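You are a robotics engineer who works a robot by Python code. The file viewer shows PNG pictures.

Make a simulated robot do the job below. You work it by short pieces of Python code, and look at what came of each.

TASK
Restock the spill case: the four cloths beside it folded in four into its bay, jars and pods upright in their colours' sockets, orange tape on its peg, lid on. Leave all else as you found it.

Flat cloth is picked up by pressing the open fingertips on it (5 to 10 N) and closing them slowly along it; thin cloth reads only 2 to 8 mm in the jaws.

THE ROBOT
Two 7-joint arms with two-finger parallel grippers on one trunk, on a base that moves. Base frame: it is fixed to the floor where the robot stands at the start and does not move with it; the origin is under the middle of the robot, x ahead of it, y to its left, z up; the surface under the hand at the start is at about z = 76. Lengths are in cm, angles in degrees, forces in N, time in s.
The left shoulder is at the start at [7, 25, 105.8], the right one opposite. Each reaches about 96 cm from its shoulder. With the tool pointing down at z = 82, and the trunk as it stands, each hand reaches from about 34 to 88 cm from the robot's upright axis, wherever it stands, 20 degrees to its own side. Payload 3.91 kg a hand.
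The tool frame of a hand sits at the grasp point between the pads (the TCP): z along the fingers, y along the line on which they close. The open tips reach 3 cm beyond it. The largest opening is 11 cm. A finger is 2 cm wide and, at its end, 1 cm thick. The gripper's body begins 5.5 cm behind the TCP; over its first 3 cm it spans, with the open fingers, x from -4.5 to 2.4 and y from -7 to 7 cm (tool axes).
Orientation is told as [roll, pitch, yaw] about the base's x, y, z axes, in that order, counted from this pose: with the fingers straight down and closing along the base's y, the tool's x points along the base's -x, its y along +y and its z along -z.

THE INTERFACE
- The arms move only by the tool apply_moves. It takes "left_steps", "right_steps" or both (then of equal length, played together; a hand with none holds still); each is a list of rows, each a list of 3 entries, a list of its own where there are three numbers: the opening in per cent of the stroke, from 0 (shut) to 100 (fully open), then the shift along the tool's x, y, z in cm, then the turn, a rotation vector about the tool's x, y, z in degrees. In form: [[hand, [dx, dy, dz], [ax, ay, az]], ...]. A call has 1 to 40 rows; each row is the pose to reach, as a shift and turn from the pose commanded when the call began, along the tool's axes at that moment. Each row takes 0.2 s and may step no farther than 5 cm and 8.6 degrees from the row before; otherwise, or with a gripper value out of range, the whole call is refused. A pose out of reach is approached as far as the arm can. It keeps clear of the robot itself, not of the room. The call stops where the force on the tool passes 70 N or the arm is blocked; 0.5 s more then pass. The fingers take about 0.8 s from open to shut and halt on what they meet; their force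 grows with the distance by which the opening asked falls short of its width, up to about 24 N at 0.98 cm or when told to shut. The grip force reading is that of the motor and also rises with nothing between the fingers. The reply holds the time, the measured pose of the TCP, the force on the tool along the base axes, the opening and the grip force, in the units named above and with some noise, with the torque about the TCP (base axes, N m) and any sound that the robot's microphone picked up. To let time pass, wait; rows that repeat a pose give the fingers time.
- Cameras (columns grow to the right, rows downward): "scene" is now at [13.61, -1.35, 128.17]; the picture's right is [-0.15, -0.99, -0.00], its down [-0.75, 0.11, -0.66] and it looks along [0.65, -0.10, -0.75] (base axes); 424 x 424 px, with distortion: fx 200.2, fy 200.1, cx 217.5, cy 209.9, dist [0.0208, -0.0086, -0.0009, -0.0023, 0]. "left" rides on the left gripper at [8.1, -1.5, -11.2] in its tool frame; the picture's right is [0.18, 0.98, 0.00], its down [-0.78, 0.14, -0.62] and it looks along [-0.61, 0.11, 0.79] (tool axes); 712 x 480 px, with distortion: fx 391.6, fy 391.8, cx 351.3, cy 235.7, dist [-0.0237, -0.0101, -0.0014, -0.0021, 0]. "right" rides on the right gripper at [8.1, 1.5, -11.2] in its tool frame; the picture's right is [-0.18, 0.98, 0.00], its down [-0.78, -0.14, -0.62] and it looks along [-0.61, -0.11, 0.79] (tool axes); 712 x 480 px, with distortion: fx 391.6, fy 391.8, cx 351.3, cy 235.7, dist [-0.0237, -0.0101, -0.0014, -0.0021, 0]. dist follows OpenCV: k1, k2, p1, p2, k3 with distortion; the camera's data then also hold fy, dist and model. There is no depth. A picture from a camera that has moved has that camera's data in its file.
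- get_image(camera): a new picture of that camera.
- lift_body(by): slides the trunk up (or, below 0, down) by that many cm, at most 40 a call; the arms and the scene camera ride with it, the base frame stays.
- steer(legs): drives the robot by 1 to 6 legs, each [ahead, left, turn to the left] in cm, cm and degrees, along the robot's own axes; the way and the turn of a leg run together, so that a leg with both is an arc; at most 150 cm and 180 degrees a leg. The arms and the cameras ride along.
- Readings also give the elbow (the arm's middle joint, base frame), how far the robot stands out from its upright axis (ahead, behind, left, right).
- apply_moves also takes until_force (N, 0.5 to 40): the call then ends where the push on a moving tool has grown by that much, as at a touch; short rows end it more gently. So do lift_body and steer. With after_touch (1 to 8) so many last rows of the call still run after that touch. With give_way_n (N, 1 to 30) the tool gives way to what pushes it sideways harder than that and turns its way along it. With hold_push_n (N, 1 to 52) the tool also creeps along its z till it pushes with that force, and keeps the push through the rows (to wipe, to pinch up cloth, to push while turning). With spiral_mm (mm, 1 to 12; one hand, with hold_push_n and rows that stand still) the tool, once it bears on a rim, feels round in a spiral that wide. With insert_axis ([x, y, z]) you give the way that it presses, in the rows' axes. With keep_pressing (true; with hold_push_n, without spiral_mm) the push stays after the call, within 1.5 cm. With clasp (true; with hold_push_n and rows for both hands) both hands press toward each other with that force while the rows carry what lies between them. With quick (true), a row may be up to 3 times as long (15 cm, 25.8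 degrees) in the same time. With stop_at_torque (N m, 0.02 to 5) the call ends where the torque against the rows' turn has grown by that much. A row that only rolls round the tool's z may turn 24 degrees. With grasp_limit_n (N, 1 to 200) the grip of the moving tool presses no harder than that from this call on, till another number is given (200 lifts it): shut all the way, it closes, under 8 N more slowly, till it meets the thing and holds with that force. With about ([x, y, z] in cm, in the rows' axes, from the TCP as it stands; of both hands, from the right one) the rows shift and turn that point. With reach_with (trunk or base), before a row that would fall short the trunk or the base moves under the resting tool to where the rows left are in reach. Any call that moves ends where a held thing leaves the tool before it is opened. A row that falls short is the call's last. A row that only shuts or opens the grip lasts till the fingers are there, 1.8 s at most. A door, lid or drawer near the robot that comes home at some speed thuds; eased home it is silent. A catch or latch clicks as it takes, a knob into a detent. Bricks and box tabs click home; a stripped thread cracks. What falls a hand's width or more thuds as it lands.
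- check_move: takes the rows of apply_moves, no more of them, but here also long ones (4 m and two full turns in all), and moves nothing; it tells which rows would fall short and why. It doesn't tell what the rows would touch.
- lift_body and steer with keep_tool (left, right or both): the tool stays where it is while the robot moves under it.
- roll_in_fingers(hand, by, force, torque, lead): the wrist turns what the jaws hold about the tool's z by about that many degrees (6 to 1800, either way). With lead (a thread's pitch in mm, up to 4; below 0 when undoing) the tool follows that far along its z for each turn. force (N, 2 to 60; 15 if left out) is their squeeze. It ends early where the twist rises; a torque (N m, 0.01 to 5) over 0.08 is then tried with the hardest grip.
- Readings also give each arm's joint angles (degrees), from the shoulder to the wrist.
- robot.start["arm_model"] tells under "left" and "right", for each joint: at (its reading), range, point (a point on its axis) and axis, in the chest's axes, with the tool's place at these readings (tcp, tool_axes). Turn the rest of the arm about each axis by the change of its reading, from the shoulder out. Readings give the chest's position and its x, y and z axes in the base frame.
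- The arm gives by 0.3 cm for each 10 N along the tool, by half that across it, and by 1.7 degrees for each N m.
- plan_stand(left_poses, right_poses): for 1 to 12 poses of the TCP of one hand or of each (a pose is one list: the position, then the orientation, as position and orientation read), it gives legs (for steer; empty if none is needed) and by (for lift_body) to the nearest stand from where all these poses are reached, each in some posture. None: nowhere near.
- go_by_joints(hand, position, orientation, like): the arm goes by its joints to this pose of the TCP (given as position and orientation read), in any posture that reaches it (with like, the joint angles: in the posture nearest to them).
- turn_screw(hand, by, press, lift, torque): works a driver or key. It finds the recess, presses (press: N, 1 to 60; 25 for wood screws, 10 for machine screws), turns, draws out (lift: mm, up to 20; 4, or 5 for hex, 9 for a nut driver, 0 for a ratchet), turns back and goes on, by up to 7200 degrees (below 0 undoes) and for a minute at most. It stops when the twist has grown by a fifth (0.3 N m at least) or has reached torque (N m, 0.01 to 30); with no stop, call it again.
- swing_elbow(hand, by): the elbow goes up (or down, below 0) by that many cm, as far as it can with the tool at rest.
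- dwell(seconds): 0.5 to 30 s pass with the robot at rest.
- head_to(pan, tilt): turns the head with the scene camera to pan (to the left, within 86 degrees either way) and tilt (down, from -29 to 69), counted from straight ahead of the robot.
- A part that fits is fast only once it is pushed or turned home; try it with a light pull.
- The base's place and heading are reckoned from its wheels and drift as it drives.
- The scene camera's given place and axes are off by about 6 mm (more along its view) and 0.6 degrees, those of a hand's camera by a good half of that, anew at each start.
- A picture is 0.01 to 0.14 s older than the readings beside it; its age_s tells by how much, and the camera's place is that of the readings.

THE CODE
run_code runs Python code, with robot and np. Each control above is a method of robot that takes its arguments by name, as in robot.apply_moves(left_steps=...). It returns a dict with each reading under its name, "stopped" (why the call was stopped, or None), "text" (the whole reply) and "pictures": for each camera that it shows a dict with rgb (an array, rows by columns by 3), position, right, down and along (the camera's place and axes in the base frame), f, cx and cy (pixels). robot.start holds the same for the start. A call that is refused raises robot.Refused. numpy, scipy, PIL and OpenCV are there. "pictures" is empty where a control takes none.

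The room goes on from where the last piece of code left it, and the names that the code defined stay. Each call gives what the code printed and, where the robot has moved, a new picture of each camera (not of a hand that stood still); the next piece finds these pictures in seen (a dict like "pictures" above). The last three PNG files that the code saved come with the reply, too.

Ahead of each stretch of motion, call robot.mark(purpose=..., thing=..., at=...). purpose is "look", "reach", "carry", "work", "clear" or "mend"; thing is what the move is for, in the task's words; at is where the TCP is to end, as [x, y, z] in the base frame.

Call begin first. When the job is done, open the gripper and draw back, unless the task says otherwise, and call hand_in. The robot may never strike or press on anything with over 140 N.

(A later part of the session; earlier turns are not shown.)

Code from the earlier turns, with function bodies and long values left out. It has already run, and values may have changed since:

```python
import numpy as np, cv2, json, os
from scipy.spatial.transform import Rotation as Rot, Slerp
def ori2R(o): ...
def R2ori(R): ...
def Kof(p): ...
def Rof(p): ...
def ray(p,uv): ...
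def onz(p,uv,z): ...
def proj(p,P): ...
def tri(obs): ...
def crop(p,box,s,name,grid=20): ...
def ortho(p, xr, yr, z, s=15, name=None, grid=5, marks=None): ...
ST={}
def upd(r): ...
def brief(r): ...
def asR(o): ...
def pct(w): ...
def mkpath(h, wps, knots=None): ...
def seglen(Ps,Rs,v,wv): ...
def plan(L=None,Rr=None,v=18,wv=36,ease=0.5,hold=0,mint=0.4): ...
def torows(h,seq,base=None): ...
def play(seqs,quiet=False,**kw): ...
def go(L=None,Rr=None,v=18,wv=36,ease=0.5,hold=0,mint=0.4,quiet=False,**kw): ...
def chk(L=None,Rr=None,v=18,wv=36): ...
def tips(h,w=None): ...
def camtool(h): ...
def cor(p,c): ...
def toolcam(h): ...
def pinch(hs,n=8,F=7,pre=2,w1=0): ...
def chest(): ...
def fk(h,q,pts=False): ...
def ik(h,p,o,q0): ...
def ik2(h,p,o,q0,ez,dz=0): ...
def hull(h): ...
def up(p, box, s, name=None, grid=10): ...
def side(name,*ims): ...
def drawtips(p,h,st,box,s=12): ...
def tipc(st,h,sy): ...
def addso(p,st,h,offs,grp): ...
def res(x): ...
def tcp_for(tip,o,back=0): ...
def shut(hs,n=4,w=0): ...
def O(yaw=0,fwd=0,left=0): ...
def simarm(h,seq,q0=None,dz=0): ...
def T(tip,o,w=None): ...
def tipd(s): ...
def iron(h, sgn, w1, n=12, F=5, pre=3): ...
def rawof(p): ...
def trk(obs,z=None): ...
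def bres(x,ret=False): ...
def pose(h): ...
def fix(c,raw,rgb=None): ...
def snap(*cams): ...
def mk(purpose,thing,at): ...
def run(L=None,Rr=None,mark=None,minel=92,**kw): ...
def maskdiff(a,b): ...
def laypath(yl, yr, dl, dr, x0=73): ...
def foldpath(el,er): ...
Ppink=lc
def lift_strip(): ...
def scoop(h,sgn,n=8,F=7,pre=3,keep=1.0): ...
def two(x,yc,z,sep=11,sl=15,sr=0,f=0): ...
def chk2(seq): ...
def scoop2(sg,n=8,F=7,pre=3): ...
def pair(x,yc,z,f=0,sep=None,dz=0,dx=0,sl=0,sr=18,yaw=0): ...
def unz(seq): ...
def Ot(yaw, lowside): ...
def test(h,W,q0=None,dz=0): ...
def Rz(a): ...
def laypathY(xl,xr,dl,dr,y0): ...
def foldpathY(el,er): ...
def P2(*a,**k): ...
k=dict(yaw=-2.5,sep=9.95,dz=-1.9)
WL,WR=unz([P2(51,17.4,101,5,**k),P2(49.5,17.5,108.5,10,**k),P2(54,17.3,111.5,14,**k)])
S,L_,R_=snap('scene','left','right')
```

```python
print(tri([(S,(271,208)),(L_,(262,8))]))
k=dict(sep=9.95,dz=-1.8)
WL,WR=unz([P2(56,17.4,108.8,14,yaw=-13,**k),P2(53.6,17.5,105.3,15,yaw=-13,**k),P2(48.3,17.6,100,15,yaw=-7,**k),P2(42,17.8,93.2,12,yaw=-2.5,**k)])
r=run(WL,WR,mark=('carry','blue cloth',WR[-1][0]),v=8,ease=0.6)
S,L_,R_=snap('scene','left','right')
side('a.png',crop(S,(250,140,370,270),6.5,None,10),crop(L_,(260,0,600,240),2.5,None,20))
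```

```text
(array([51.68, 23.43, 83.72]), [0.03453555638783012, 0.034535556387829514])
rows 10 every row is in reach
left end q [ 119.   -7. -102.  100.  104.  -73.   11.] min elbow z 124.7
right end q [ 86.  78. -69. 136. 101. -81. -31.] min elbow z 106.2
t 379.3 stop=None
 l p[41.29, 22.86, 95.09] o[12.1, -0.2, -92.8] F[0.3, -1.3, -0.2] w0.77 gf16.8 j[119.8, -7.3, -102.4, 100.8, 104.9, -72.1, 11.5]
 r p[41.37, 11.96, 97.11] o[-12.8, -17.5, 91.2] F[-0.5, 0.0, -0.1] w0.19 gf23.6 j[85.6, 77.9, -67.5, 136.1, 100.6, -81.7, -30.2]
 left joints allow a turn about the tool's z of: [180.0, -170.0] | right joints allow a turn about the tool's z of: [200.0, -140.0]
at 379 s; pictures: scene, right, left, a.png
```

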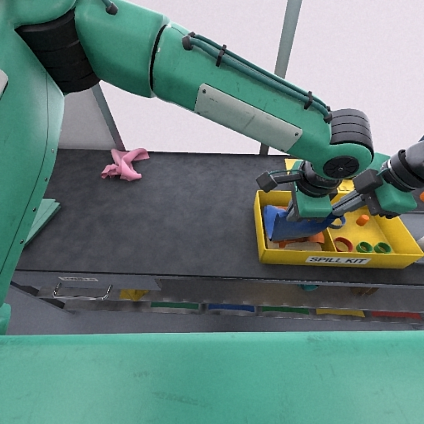

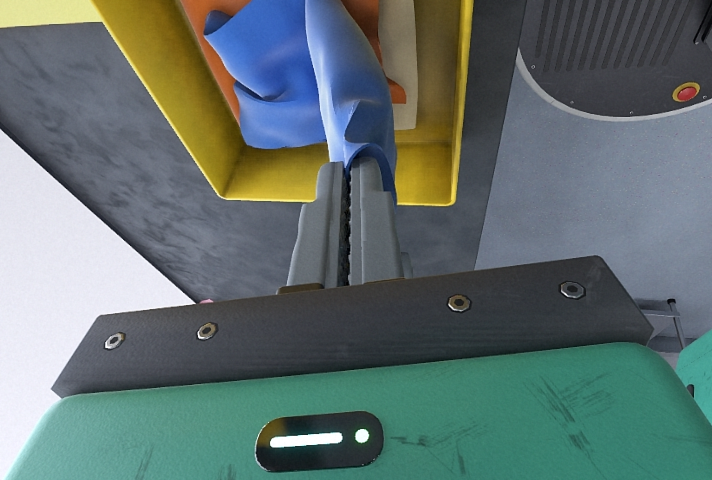

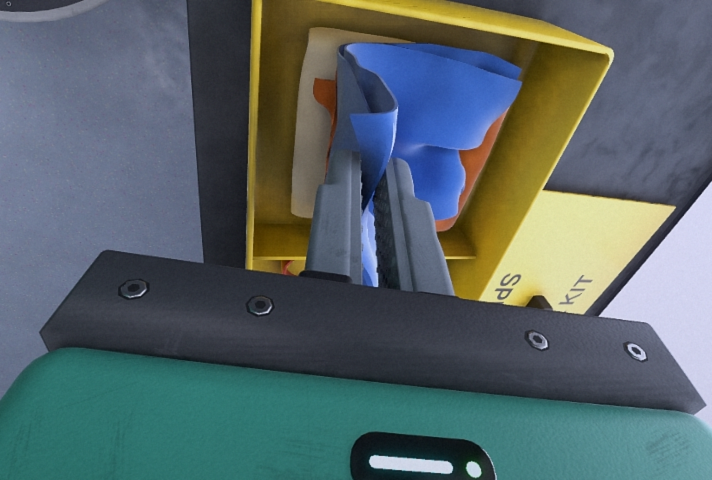

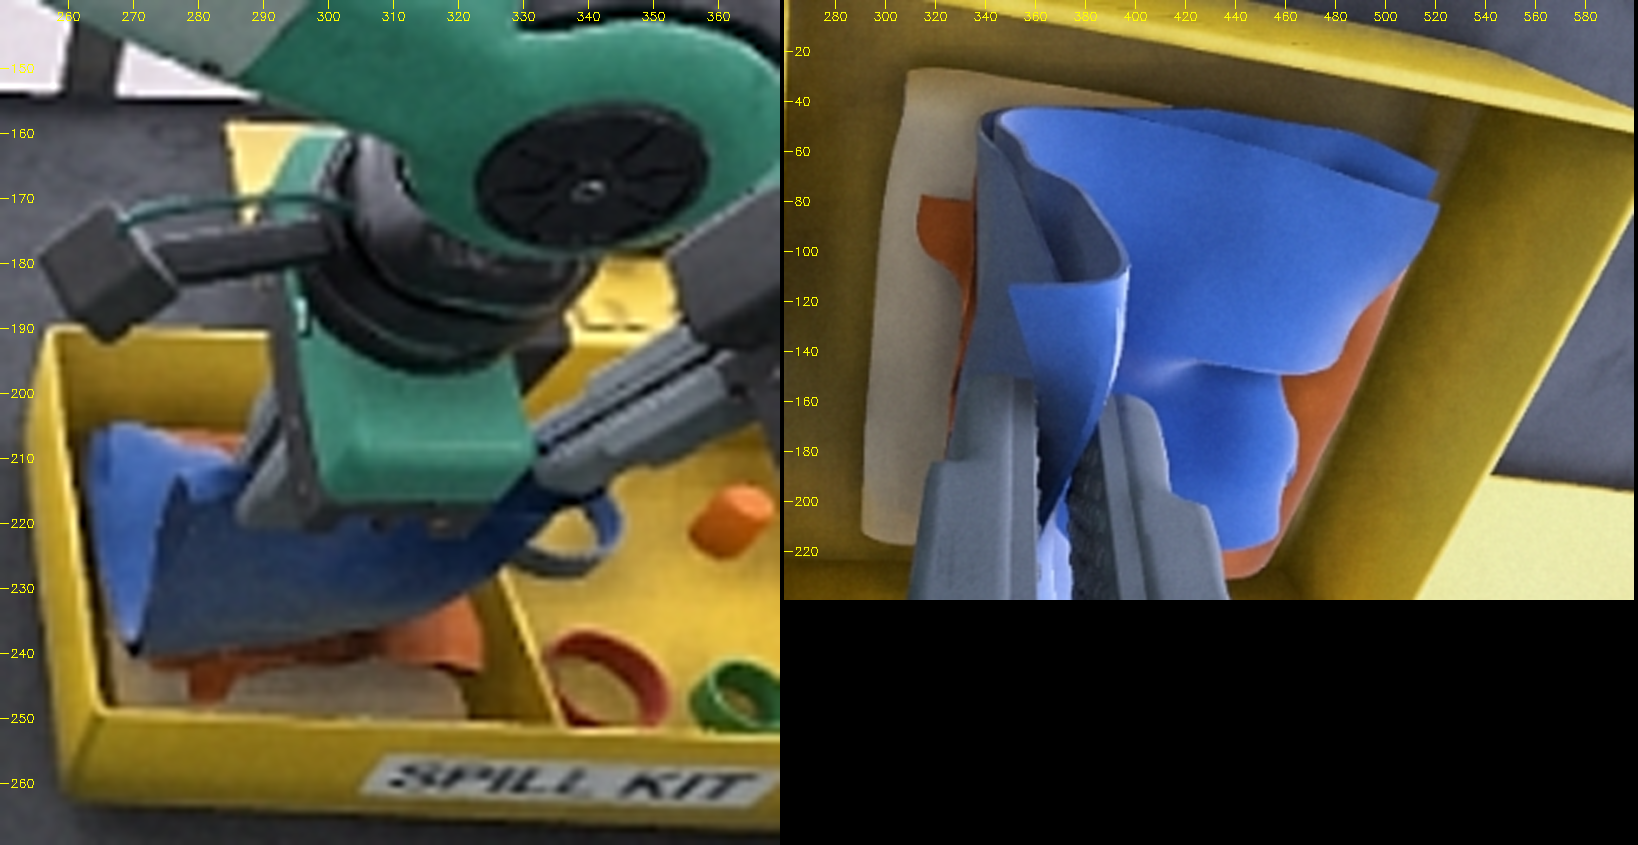

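```python
side('a.png',ortho(L_,(38,62),(4,30),79.6,28,'c.png',2),ortho(R_,(38,62),(4,30),79.6,28,'d.png',2))
crop(R_,(180,0,420,200),4,'b.png',20)
print(tips('left').mean(0),tips('right').mean(0))
```

```text
[42.21 22.79 92.33] [41.84 12.86 94.08]
at 379 s; pictures: d.png, a.png, b.png
```

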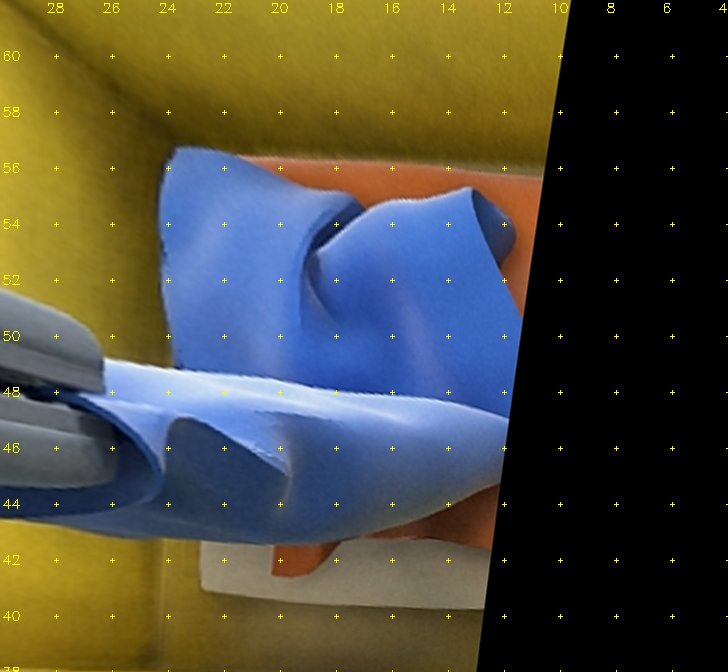

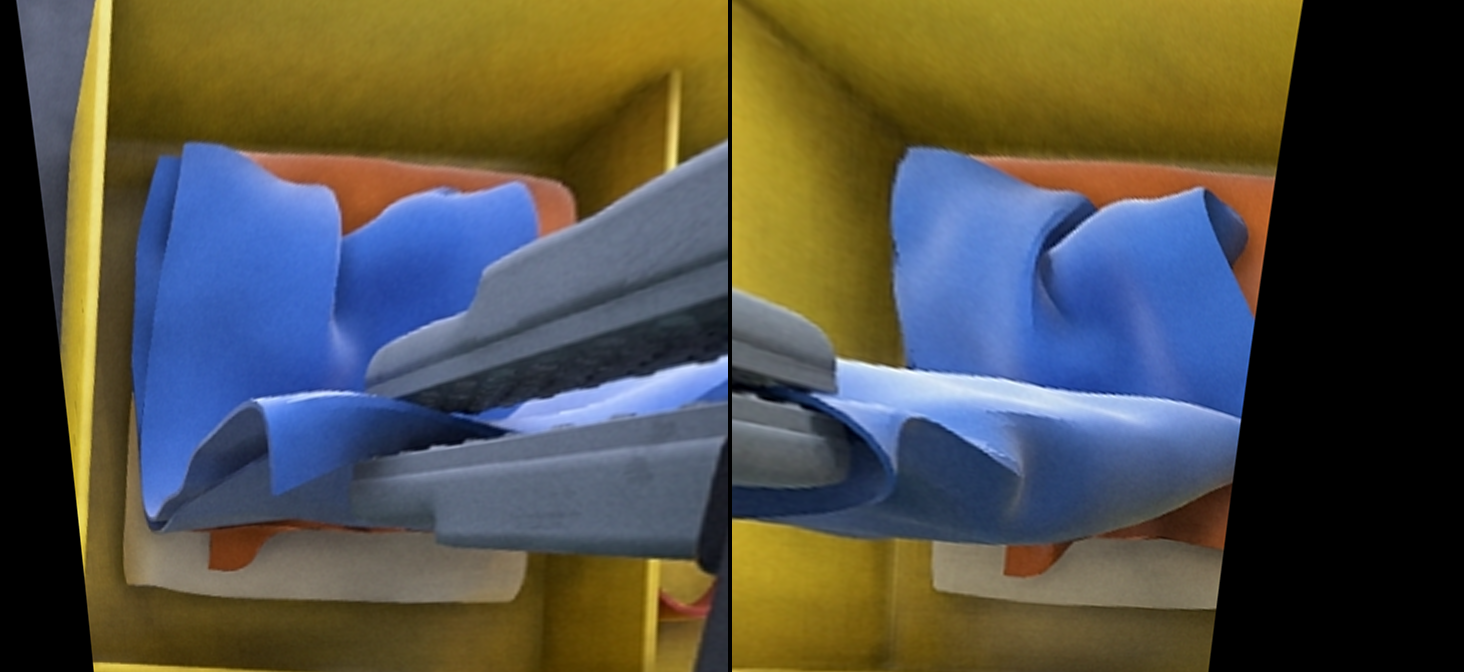

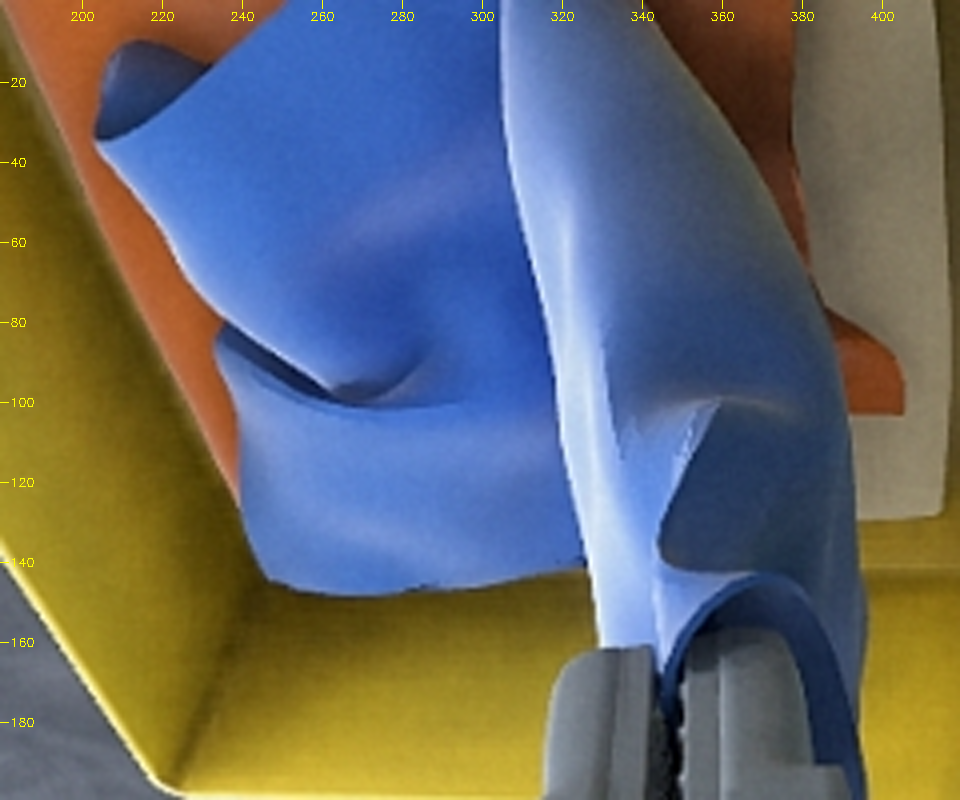

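```python
seq=[P2(44.8,17.5,91.8,6,yaw=-2.5,sep=9.95,dz=-1.7,dx=-0.3),P2(50,17,88.4,-4,yaw=-2.5,sep=9.95,dz=-1.2,dx=-1.0),P2(53.3,16.7,84.8,-13,yaw=-2.5,sep=9.95,dz=-0.7,dx=-1.3),P2(54.3,16.6,82.4,-17,yaw=-2.5,sep=9.95,dz=-0.3,dx=-1.4)]
WL,WR=unz(seq)
r=run(WL,WR,mark=('work','blue cloth',WR[-1][0]),v=8,ease=0.6)
S,L_,R_=snap('scene','left','right')
print(tips('left').mean(0),tips('right').mean(0))
side('a.png',crop(S,(250,170,350,270),7,None,10),up(L_,(140,0,500,240),2.4,None,20))
```

```text
rows 8 every row is in reach
left end q [  96.  -12. -105.   59.  119.  -86.  -25.] min elbow z 109.7
right end q [ 77.  56. -78.  95. 108. -93. -46.] min elbow z 101.2
t 383.0 stop=None
 l p[54.38, 21.6, 84.94] o[-17.1, 0.0, -92.3] F[0.3, -1.0, -0.1] w0.77 gf17.1 j[96.2, -11.6, -104.7, 60.9, 119.1, -85.6, -23.7]
 r p[55.66, 10.56, 85.52] o[17.7, -17.1, 82.2] F[-0.9, -0.5, 0.6] w0.19 gf23.8 j[77.7, 56.1, -77.5, 96.0, 107.6, -93.0, -45.0]
 left joints allow a turn about the tool's z of: [150.0, -210.0] | right joints allow a turn about the tool's z of: [160.0, -130.0]
[53.79 21.61 82.25] [54.7  11.52 82.55]
at 383 s; pictures: scene, right, left, a.png
```

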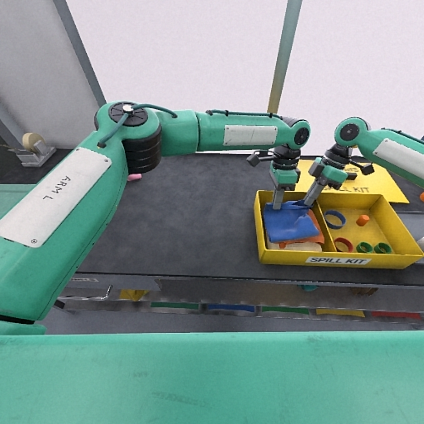

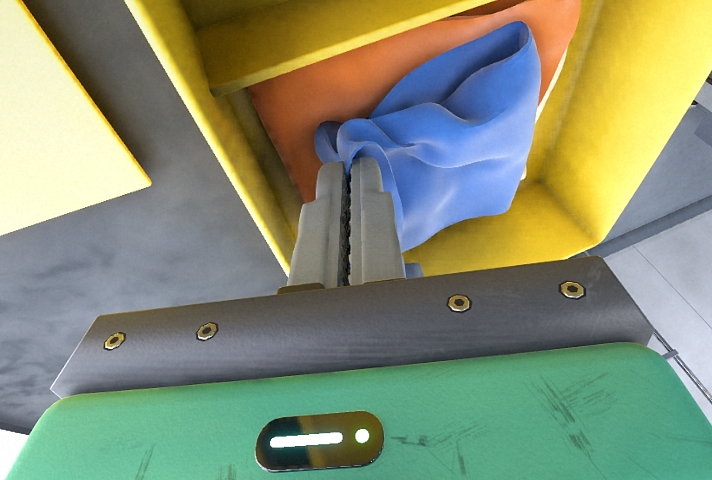

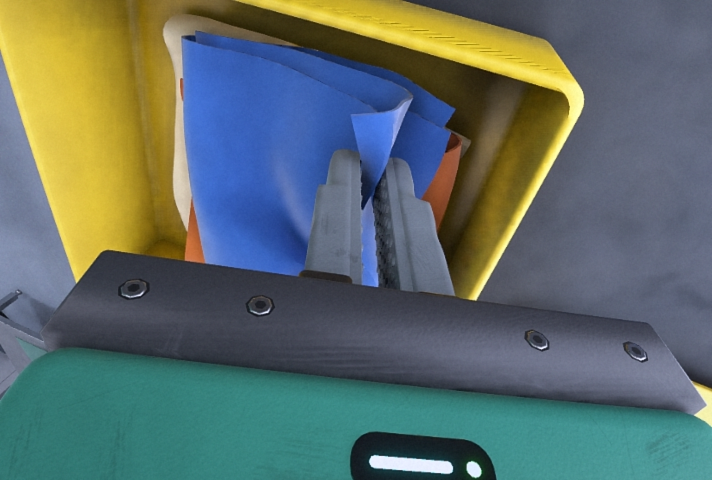

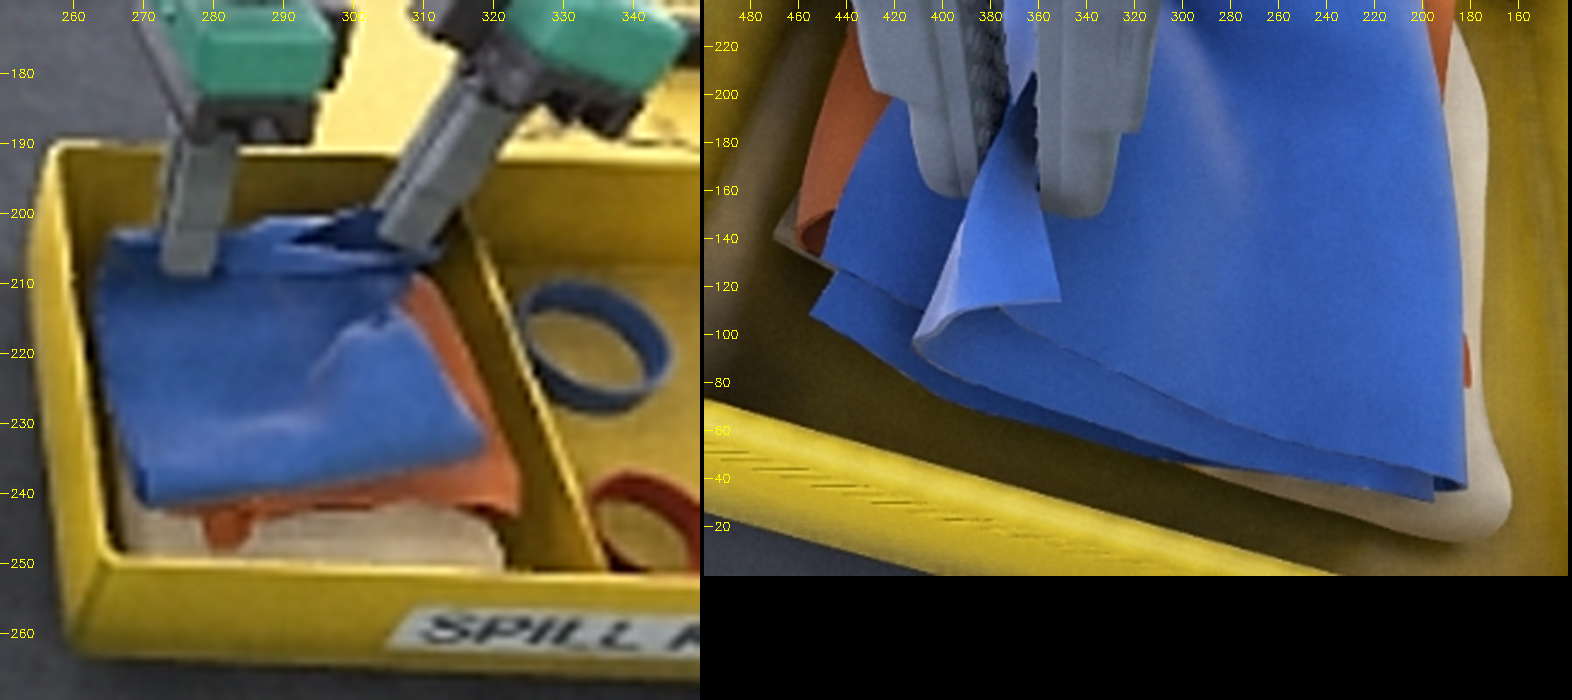

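```python
pl,Rl=pose('left');pr,Rr_=pose('right')
WL=[(pl+[0.7,0,0],Rl,2.4),(pl+[2.0,0,1.2],Rl,2.4),(pl+[3.5,1,7],Rl,2.6)]
WR=[(pr+[0.3,-0.2,0],Rr_,2.0),(pr+[1.2,-0.6,1.5],Rr_,2.0),(pr+[2.5,-3,8],Rr_,2.6)]
mk('clear','blue cloth',WL[-1][0])
go(WL[:1],WR[:1],v=1.5,ease=0.2,quiet=True)
go(WL[1:],WR[1:],v=6,ease=0.6)
S,L_,R_=snap('scene','left','right')
side('a.png',crop(S,(250,170,350,270),7,None,10),ortho(L_,(38,62),(4,30),80.5,28,'c.png',2))
```

```text
t 386.8 stop=None
 l p[57.92, 22.58, 91.93] o[-16.9, 0.1, -92.3] F[0.3, -1.0, -0.4] w2.43 gf0.1 j[100.8, -12.1, -101.8, 53.6, 121.5, -93.0, -28.3]
 r p[58.13, 7.62, 93.53] o[17.6, -17.0, 82.3] F[-0.5, -0.5, 0.3] w2.66 gf0.2 j[85.1, 55.2, -75.5, 89.2, 111.5, -102.1, -47.0]
 left joints allow a turn about the tool's z of: [140.0, -210.0] | right joints allow a turn about the tool's z of: [220.0, -120.0]
at 387 s; pictures: scene, right, left, c.png, a.png
```

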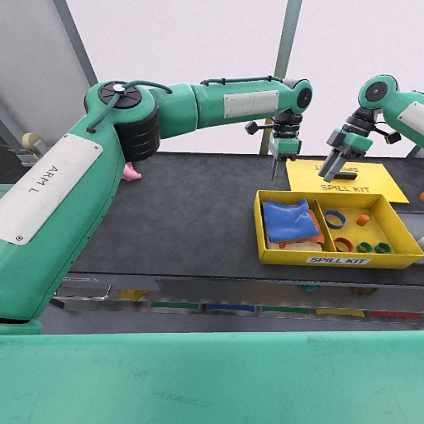

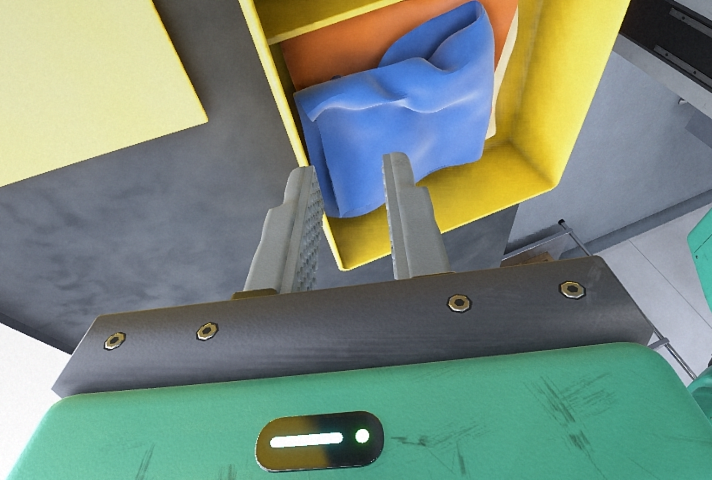

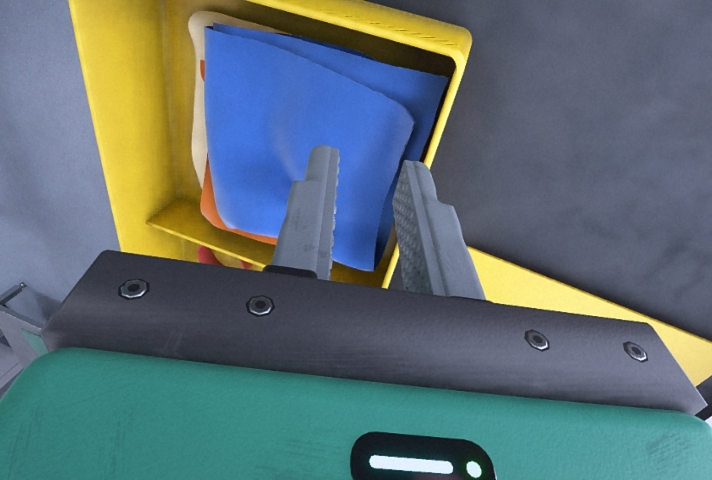

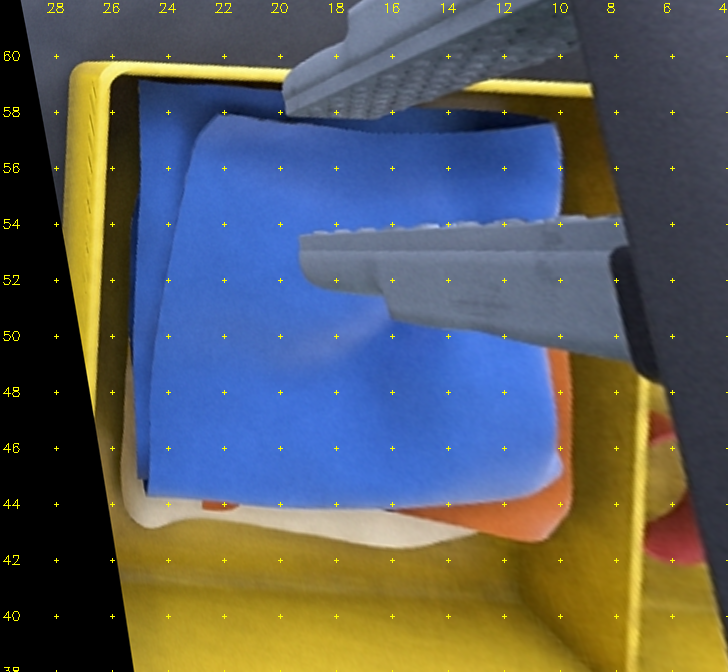

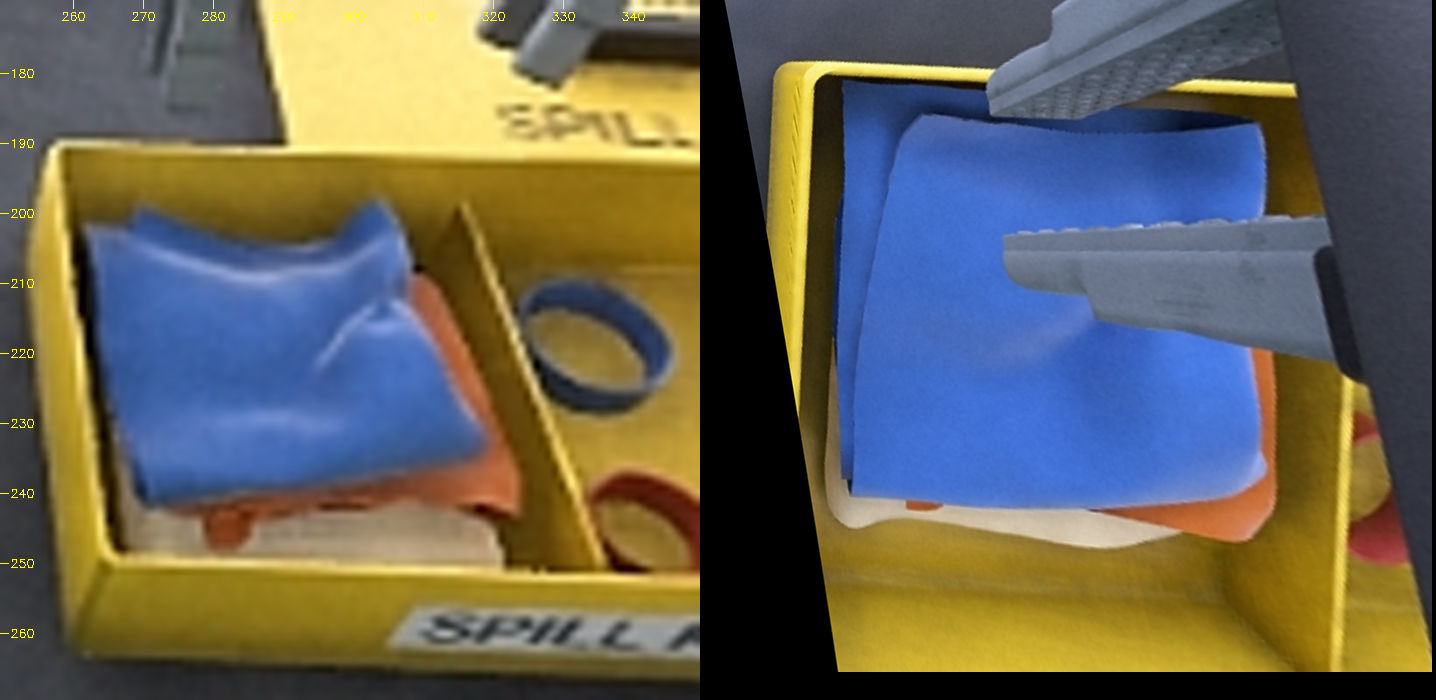

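```python
print(tri([(S,(303,198.5)),(L_,(375,270))]),tri([(S,(318,232)),(L_,(218,215))]),tri([(S,(269,199)),(L_,(413,121))]),tri([(S,(270,241)),(L_,(205,27))]))
print(Ppink['position'])
side('a.png',ortho(Ppink,(66,96),(62,92),76.3,24,'c.png',2),crop(Ppink,(0,0,712,480),1.2,None,50))
```

```text
(array([57.82, 11.2 , 81.26]), [0.1253300211105126, 0.12533002111051067]) (array([44.61, 10.99, 81.  ]), [0.2545528919762, 0.25455289197621417]) (array([57.91, 22.43, 80.98]), [0.0015353513654281935, 0.0015353513654325472]) (array([43.22, 24.35, 78.84]), [0.0017565532209111445, 0.001756553220918367])
[ 66.95  82.43 100.29]
at 387 s; pictures: c.png, a.png
```

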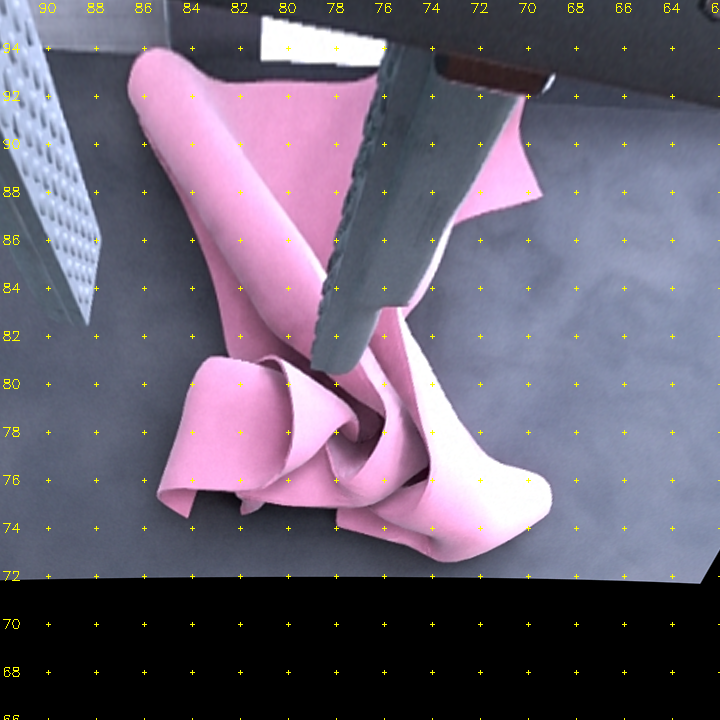

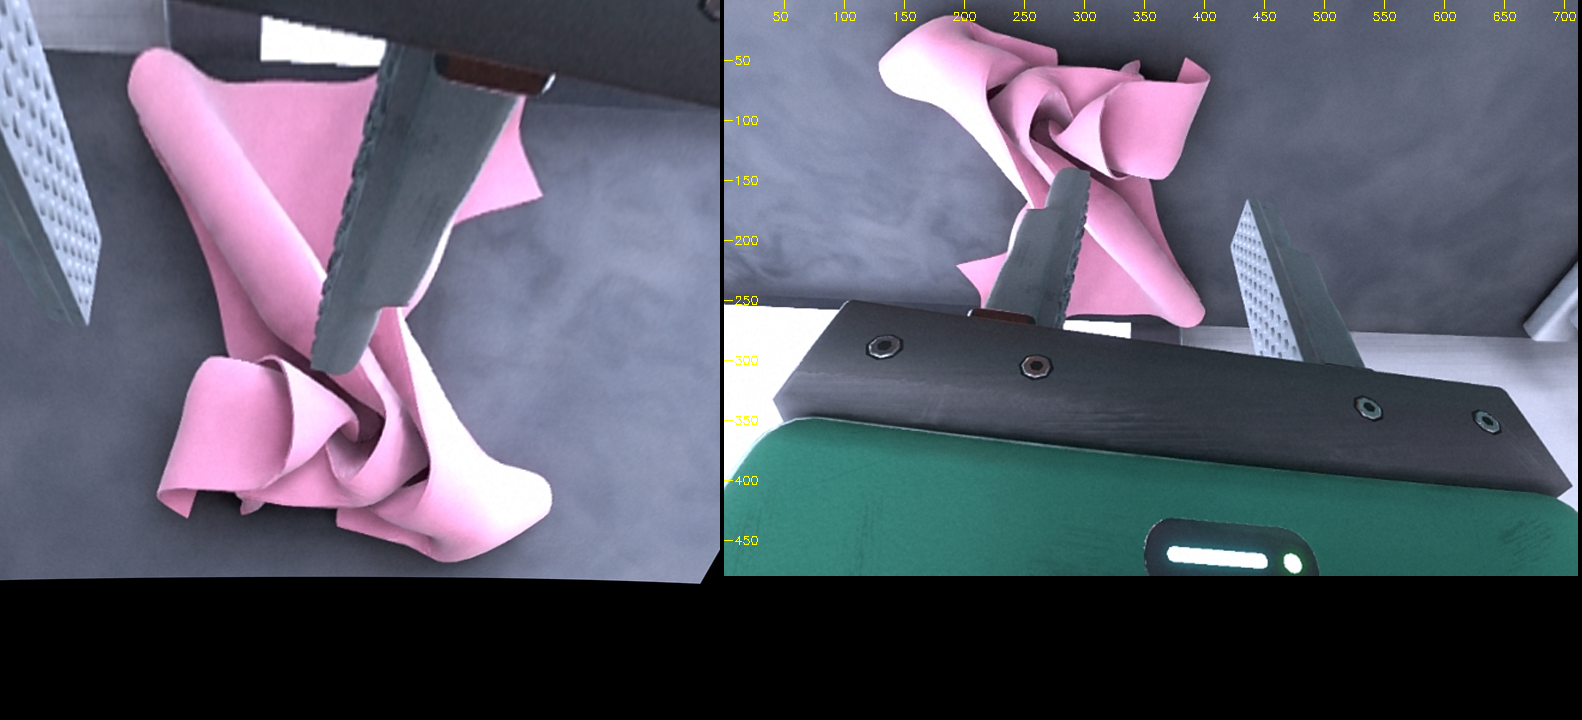

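```python
print(ST['stands out'],ST['robot x, y, heading'])
for f in (8,12,16,20):
    print(f,end=' ');o_=test('left',[T([66,45,97],O(-60,0),3),T([84,68,90],O(-15,f),3.5),T([88.6,70,76.2],O(0,f),3.5)])
S=snap('scene');crop(S,(90,135,160,195),12,'a.png',10);
```

```text
[70.0, 29.0, 32.0, 65.0] [-0.27, 40.61, -0.2]
8 left maxerr 15.24 min elbow 101.5 end q [  85.    5. -116.    2.  117.  -75.   -3.] q6 min -93.0
12 left maxerr 0.36 min elbow 101.2 end q [  84.    5. -113.    2.  114.  -71.   -3.] q6 min -93.0
16 left maxerr 0.00 min elbow 104.1 end q [  88.   15. -114.   25.  109.  -63.    9.] q6 min -93.0
20 left maxerr 0.00 min elbow 105.2 end q [  90.   19. -115.   35.  105.  -56.   16.] q6 min -93.0
at 387 s; pictures: a.png
```

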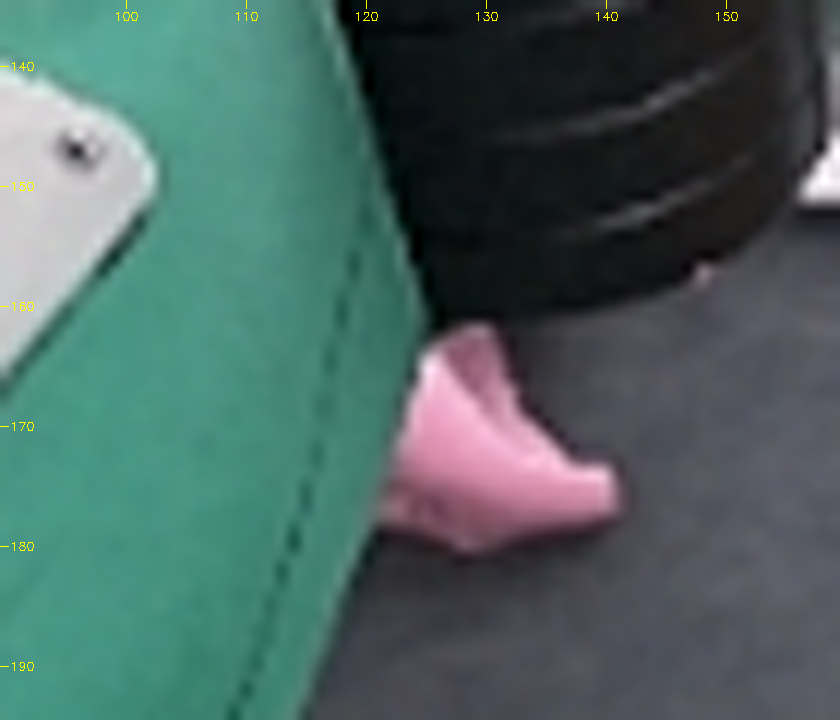

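```python
oP=O(0,20)@Rot.from_euler('x',-2,degrees=True).as_matrix()
print(oP.round(3))
WL=[T([64,38,95],O(-65,-3),3),T([76,60,93],O(-22,12),3.5),T([86.3,69.8,82],oP,3.5)]
WR=[([52,12,98],[8,-30,68],4),([47.2,20,99.3],[0,-40,55],5)]
run(WL,WR,mark=('reach','pink cloth',tcp_for([88.6,70,76.5],oP)),v=20,wv=40,ease=0.7)
S,L_=snap('scene','left')
side('a.png',ortho(L_,(80,96),(62,80),76.25,40,'c.png',2,marks=list(tips('left'))),up(L_,(220,40,520,260),3,None,20))
```

```text
[[-0.94 -0.01  0.34]
 [ 0.    1.    0.04]
 [-0.34  0.03 -0.94]]
rows 20 every row is in reach
left end q [  98.   24. -119.   49.  103.  -59.   25.] min elbow z 110.6
right end q [ 85.  69. -70. 133.  93. -63.  10.] min elbow z 104.4
t 391.8 stop=None
 l p[85.02, 69.58, 84.55] o[2.1, -20.0, -0.1] F[0.1, -0.4, -0.2] w3.33 gf0.1 j[99.2, 24.8, -119.8, 51.2, 102.4, -58.1, 26.2]
 r p[47.44, 20.0, 99.55] o[0.2, -39.9, 54.9] F[-0.4, -0.5, 0.2] w5.02 gf0.0 j[87.1, 69.5, -71.1, 132.8, 93.9, -63.0, 9.7]
 left joints allow a turn about the tool's z of: [190.0, -150.0] | right joints allow a turn about the tool's z of: [160.0, -180.0]
at 392 s; pictures: scene, right, left, c.png, a.png
```

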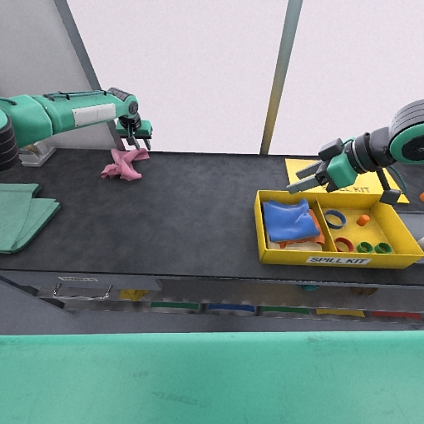

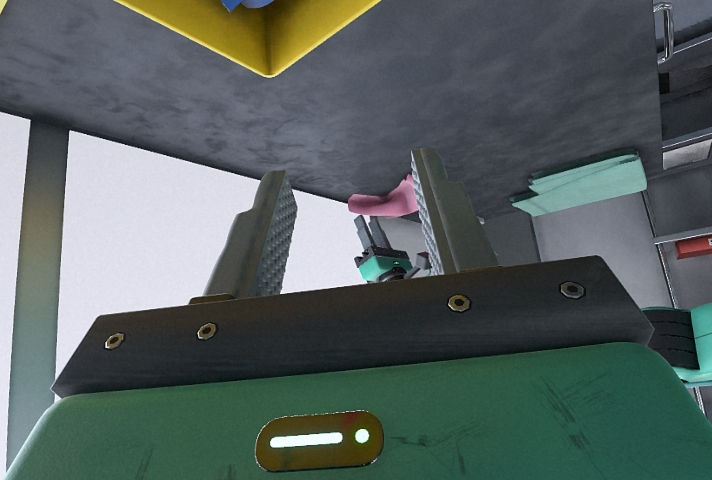

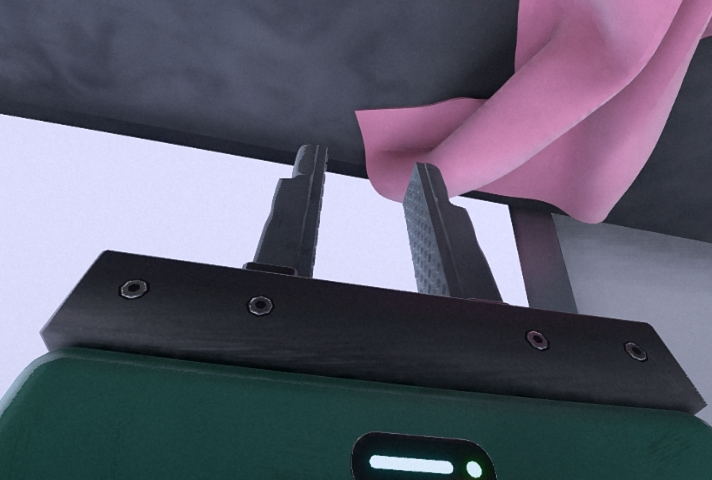

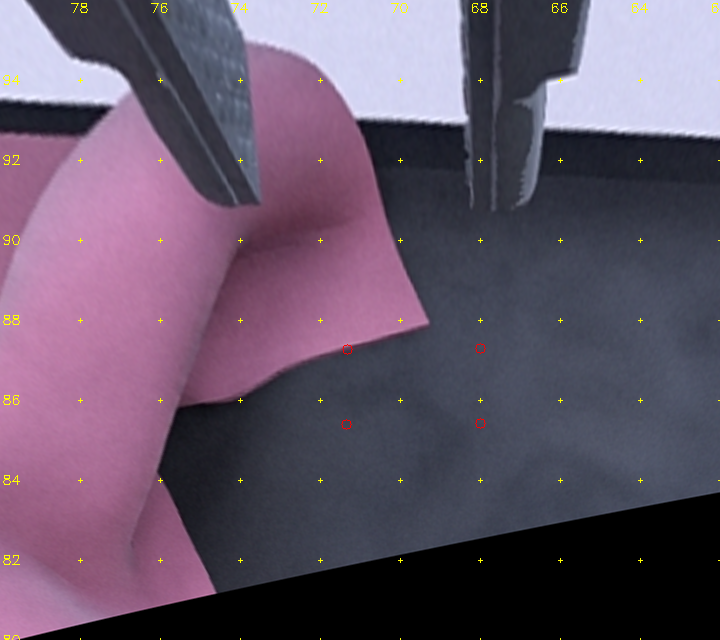

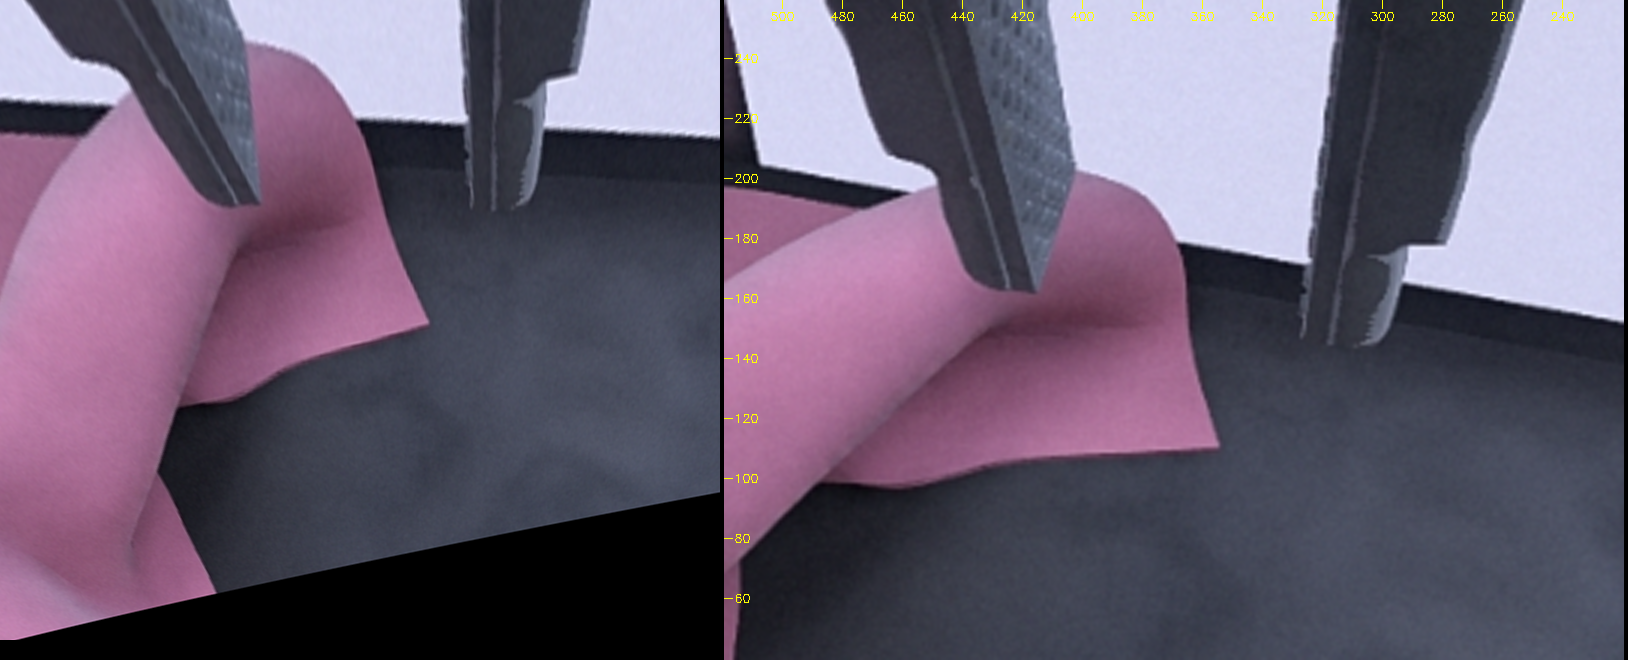

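```python
WL=[T([88.35,69.95,76.9],oP,3.5)]
r=run(WL,None,mark=('reach','pink cloth',WL[-1][0]),v=5,ease=0.5,until_force=6)
L0=snap('left');print(tips('left'))
if r and not r['stopped']:
    r=scoop('left',1)
S,L_=snap('scene','left')
side('a.png',up(L0,(240,60,500,260),3,None,20),up(L_,(240,60,500,260),3,None,20))
```

```text
rows 5 every row is in reach
left end q [  92.   19. -118.   37.  105.  -57.   19.] min elbow z 106.2
t 394.6 stop=None
 l p[87.09, 69.93, 79.6] o[1.6, -19.9, 0.1] F[-0.2, -0.3, -0.1] w3.33 gf0.1 j[92.1, 20.8, -116.7, 40.2, 103.1, -56.4, 20.3]
 r p[47.43, 20.01, 99.55] o[0.2, -39.9, 54.9] F[-0.3, -0.6, 0.4] w5.02 gf0.1 j[87.1, 69.6, -71.1, 132.8, 93.9, -63.0, 9.8]
 left joints allow a turn about the tool's z of: [190.0, -160.0]
[[89.36 68.33 77.25]
 [87.48 68.32 76.57]
 [89.32 71.65 77.34]
 [87.44 71.65 76.66]]
t 402.8 stop=None
 l p[87.45, 71.03, 78.98] o[2.0, -20.1, 0.1] F[-0.2, 4.7, 6.7] w0.00 gf0.1 j[90.6, 20.5, -115.4, 37.5, 102.5, -56.5, 18.4]
 r p[47.43, 20.04, 99.56] o[0.1, -39.9, 55.0] F[-0.4, -0.6, 0.2] w5.02 gf0.0 j[87.1, 69.5, -71.2, 132.7, 93.9, -62.9, 9.7]
 left joints allow a turn about the tool's z of: [190.0, -160.0]
at 403 s; pictures: scene, left, a.png
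```

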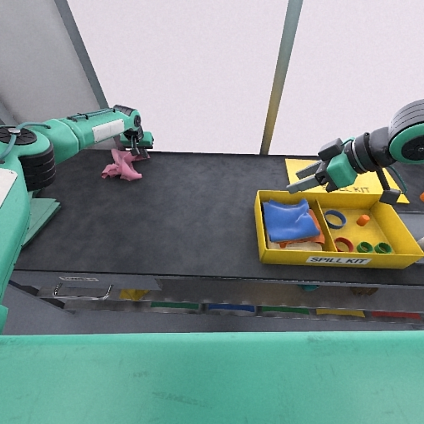

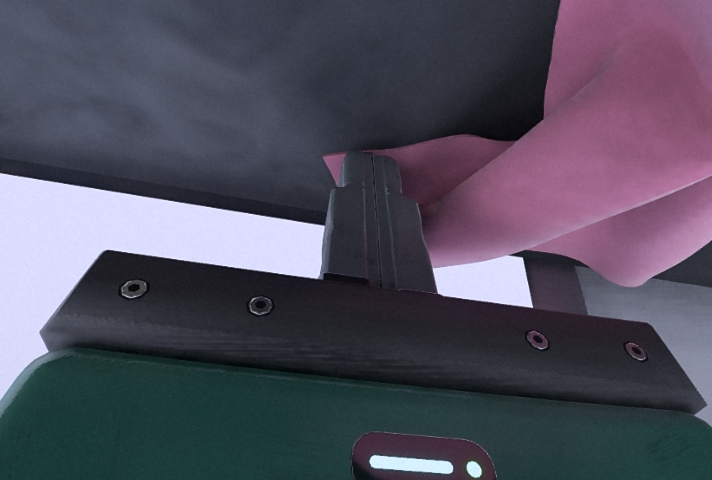

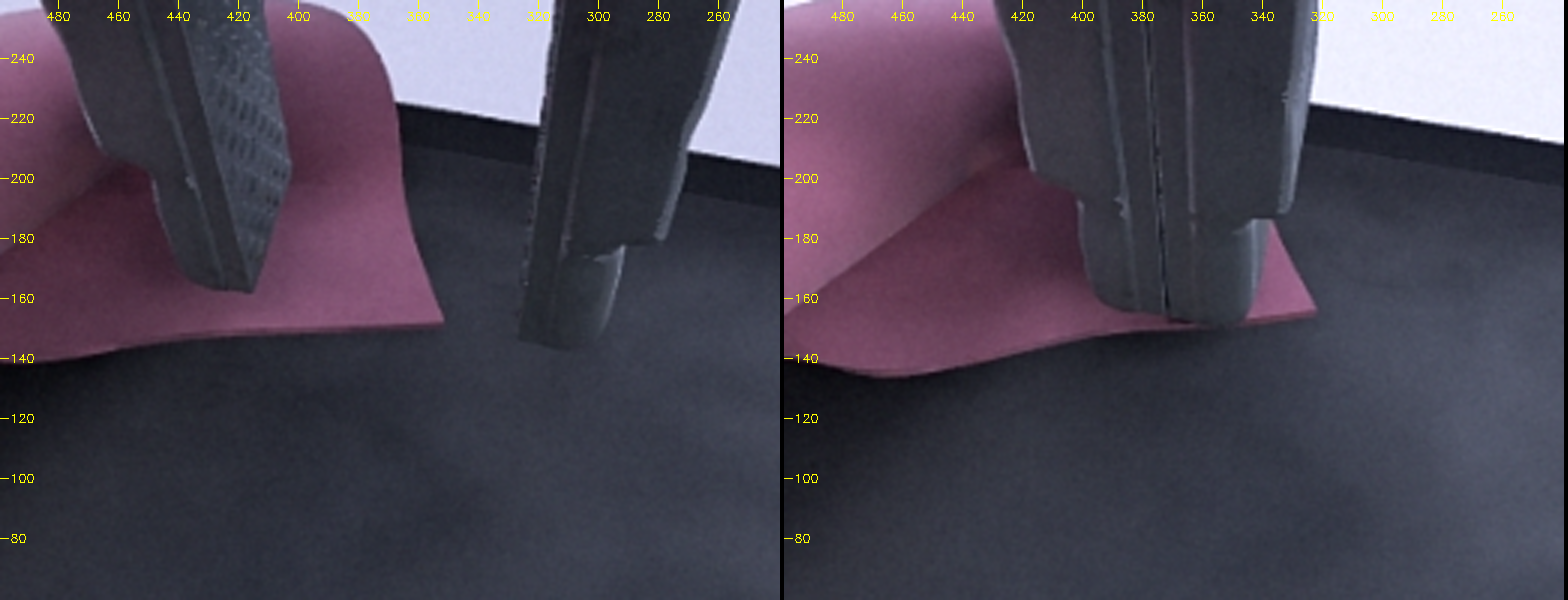

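```python
p,R=pose('left');print(onz(L_,(322,156),76.25),tips('left'))
mk('mend','pink cloth',p+[-5.5,-5.5,0])
go([(p+[0.2,0,0.7],R,0),(p+[0.9,0.1,0.6],R,0),(p+[0.9,0.1,0.15],R,0)],None,v=3,ease=0.3,quiet=True)
p,R=pose('left')
seq=[(p,R,0)]*3+[(p+np.array([-6.4,-5.6,0])*s,R,0) for s in (0.04,0.12,0.24,0.38,0.52,0.66,0.8,0.91,0.98,1)]
r=upd(robot.apply_moves(left_steps=torows('left',seq),hold_push_n=5));brief(r)
S,L_=snap('scene','left')
side('a.png',ortho(L_,(74,92),(58,76),76.25,40,'c.png',2,marks=list(tips('left'))),up(L_,(220,40,520,260),3,None,20))
```

```text
[88.02 69.18 76.25] [[89.71 71.11 76.68]
 [87.83 71.11 76.  ]
 [89.71 71.11 76.68]
 [87.83 71.11 76.  ]]
t 407.0 stop=None
 l p[82.45, 65.59, 78.95] o[2.2, -20.9, 0.1] F[6.7, 6.0, 13.5] w0.00 gf0.1 j[95.4, 25.3, -118.4, 59.4, 93.1, -54.1, 37.7]
 r p[47.41, 20.02, 99.58] o[0.1, -39.9, 54.9] F[-0.6, -0.4, 0.6] w5.02 gf0.0 j[87.1, 69.5, -71.2, 132.7, 93.9, -62.9, 9.7]
 left joints allow a turn about the tool's z of: [200.0, -140.0]
at 407 s; pictures: scene, left, c.png, a.png
```

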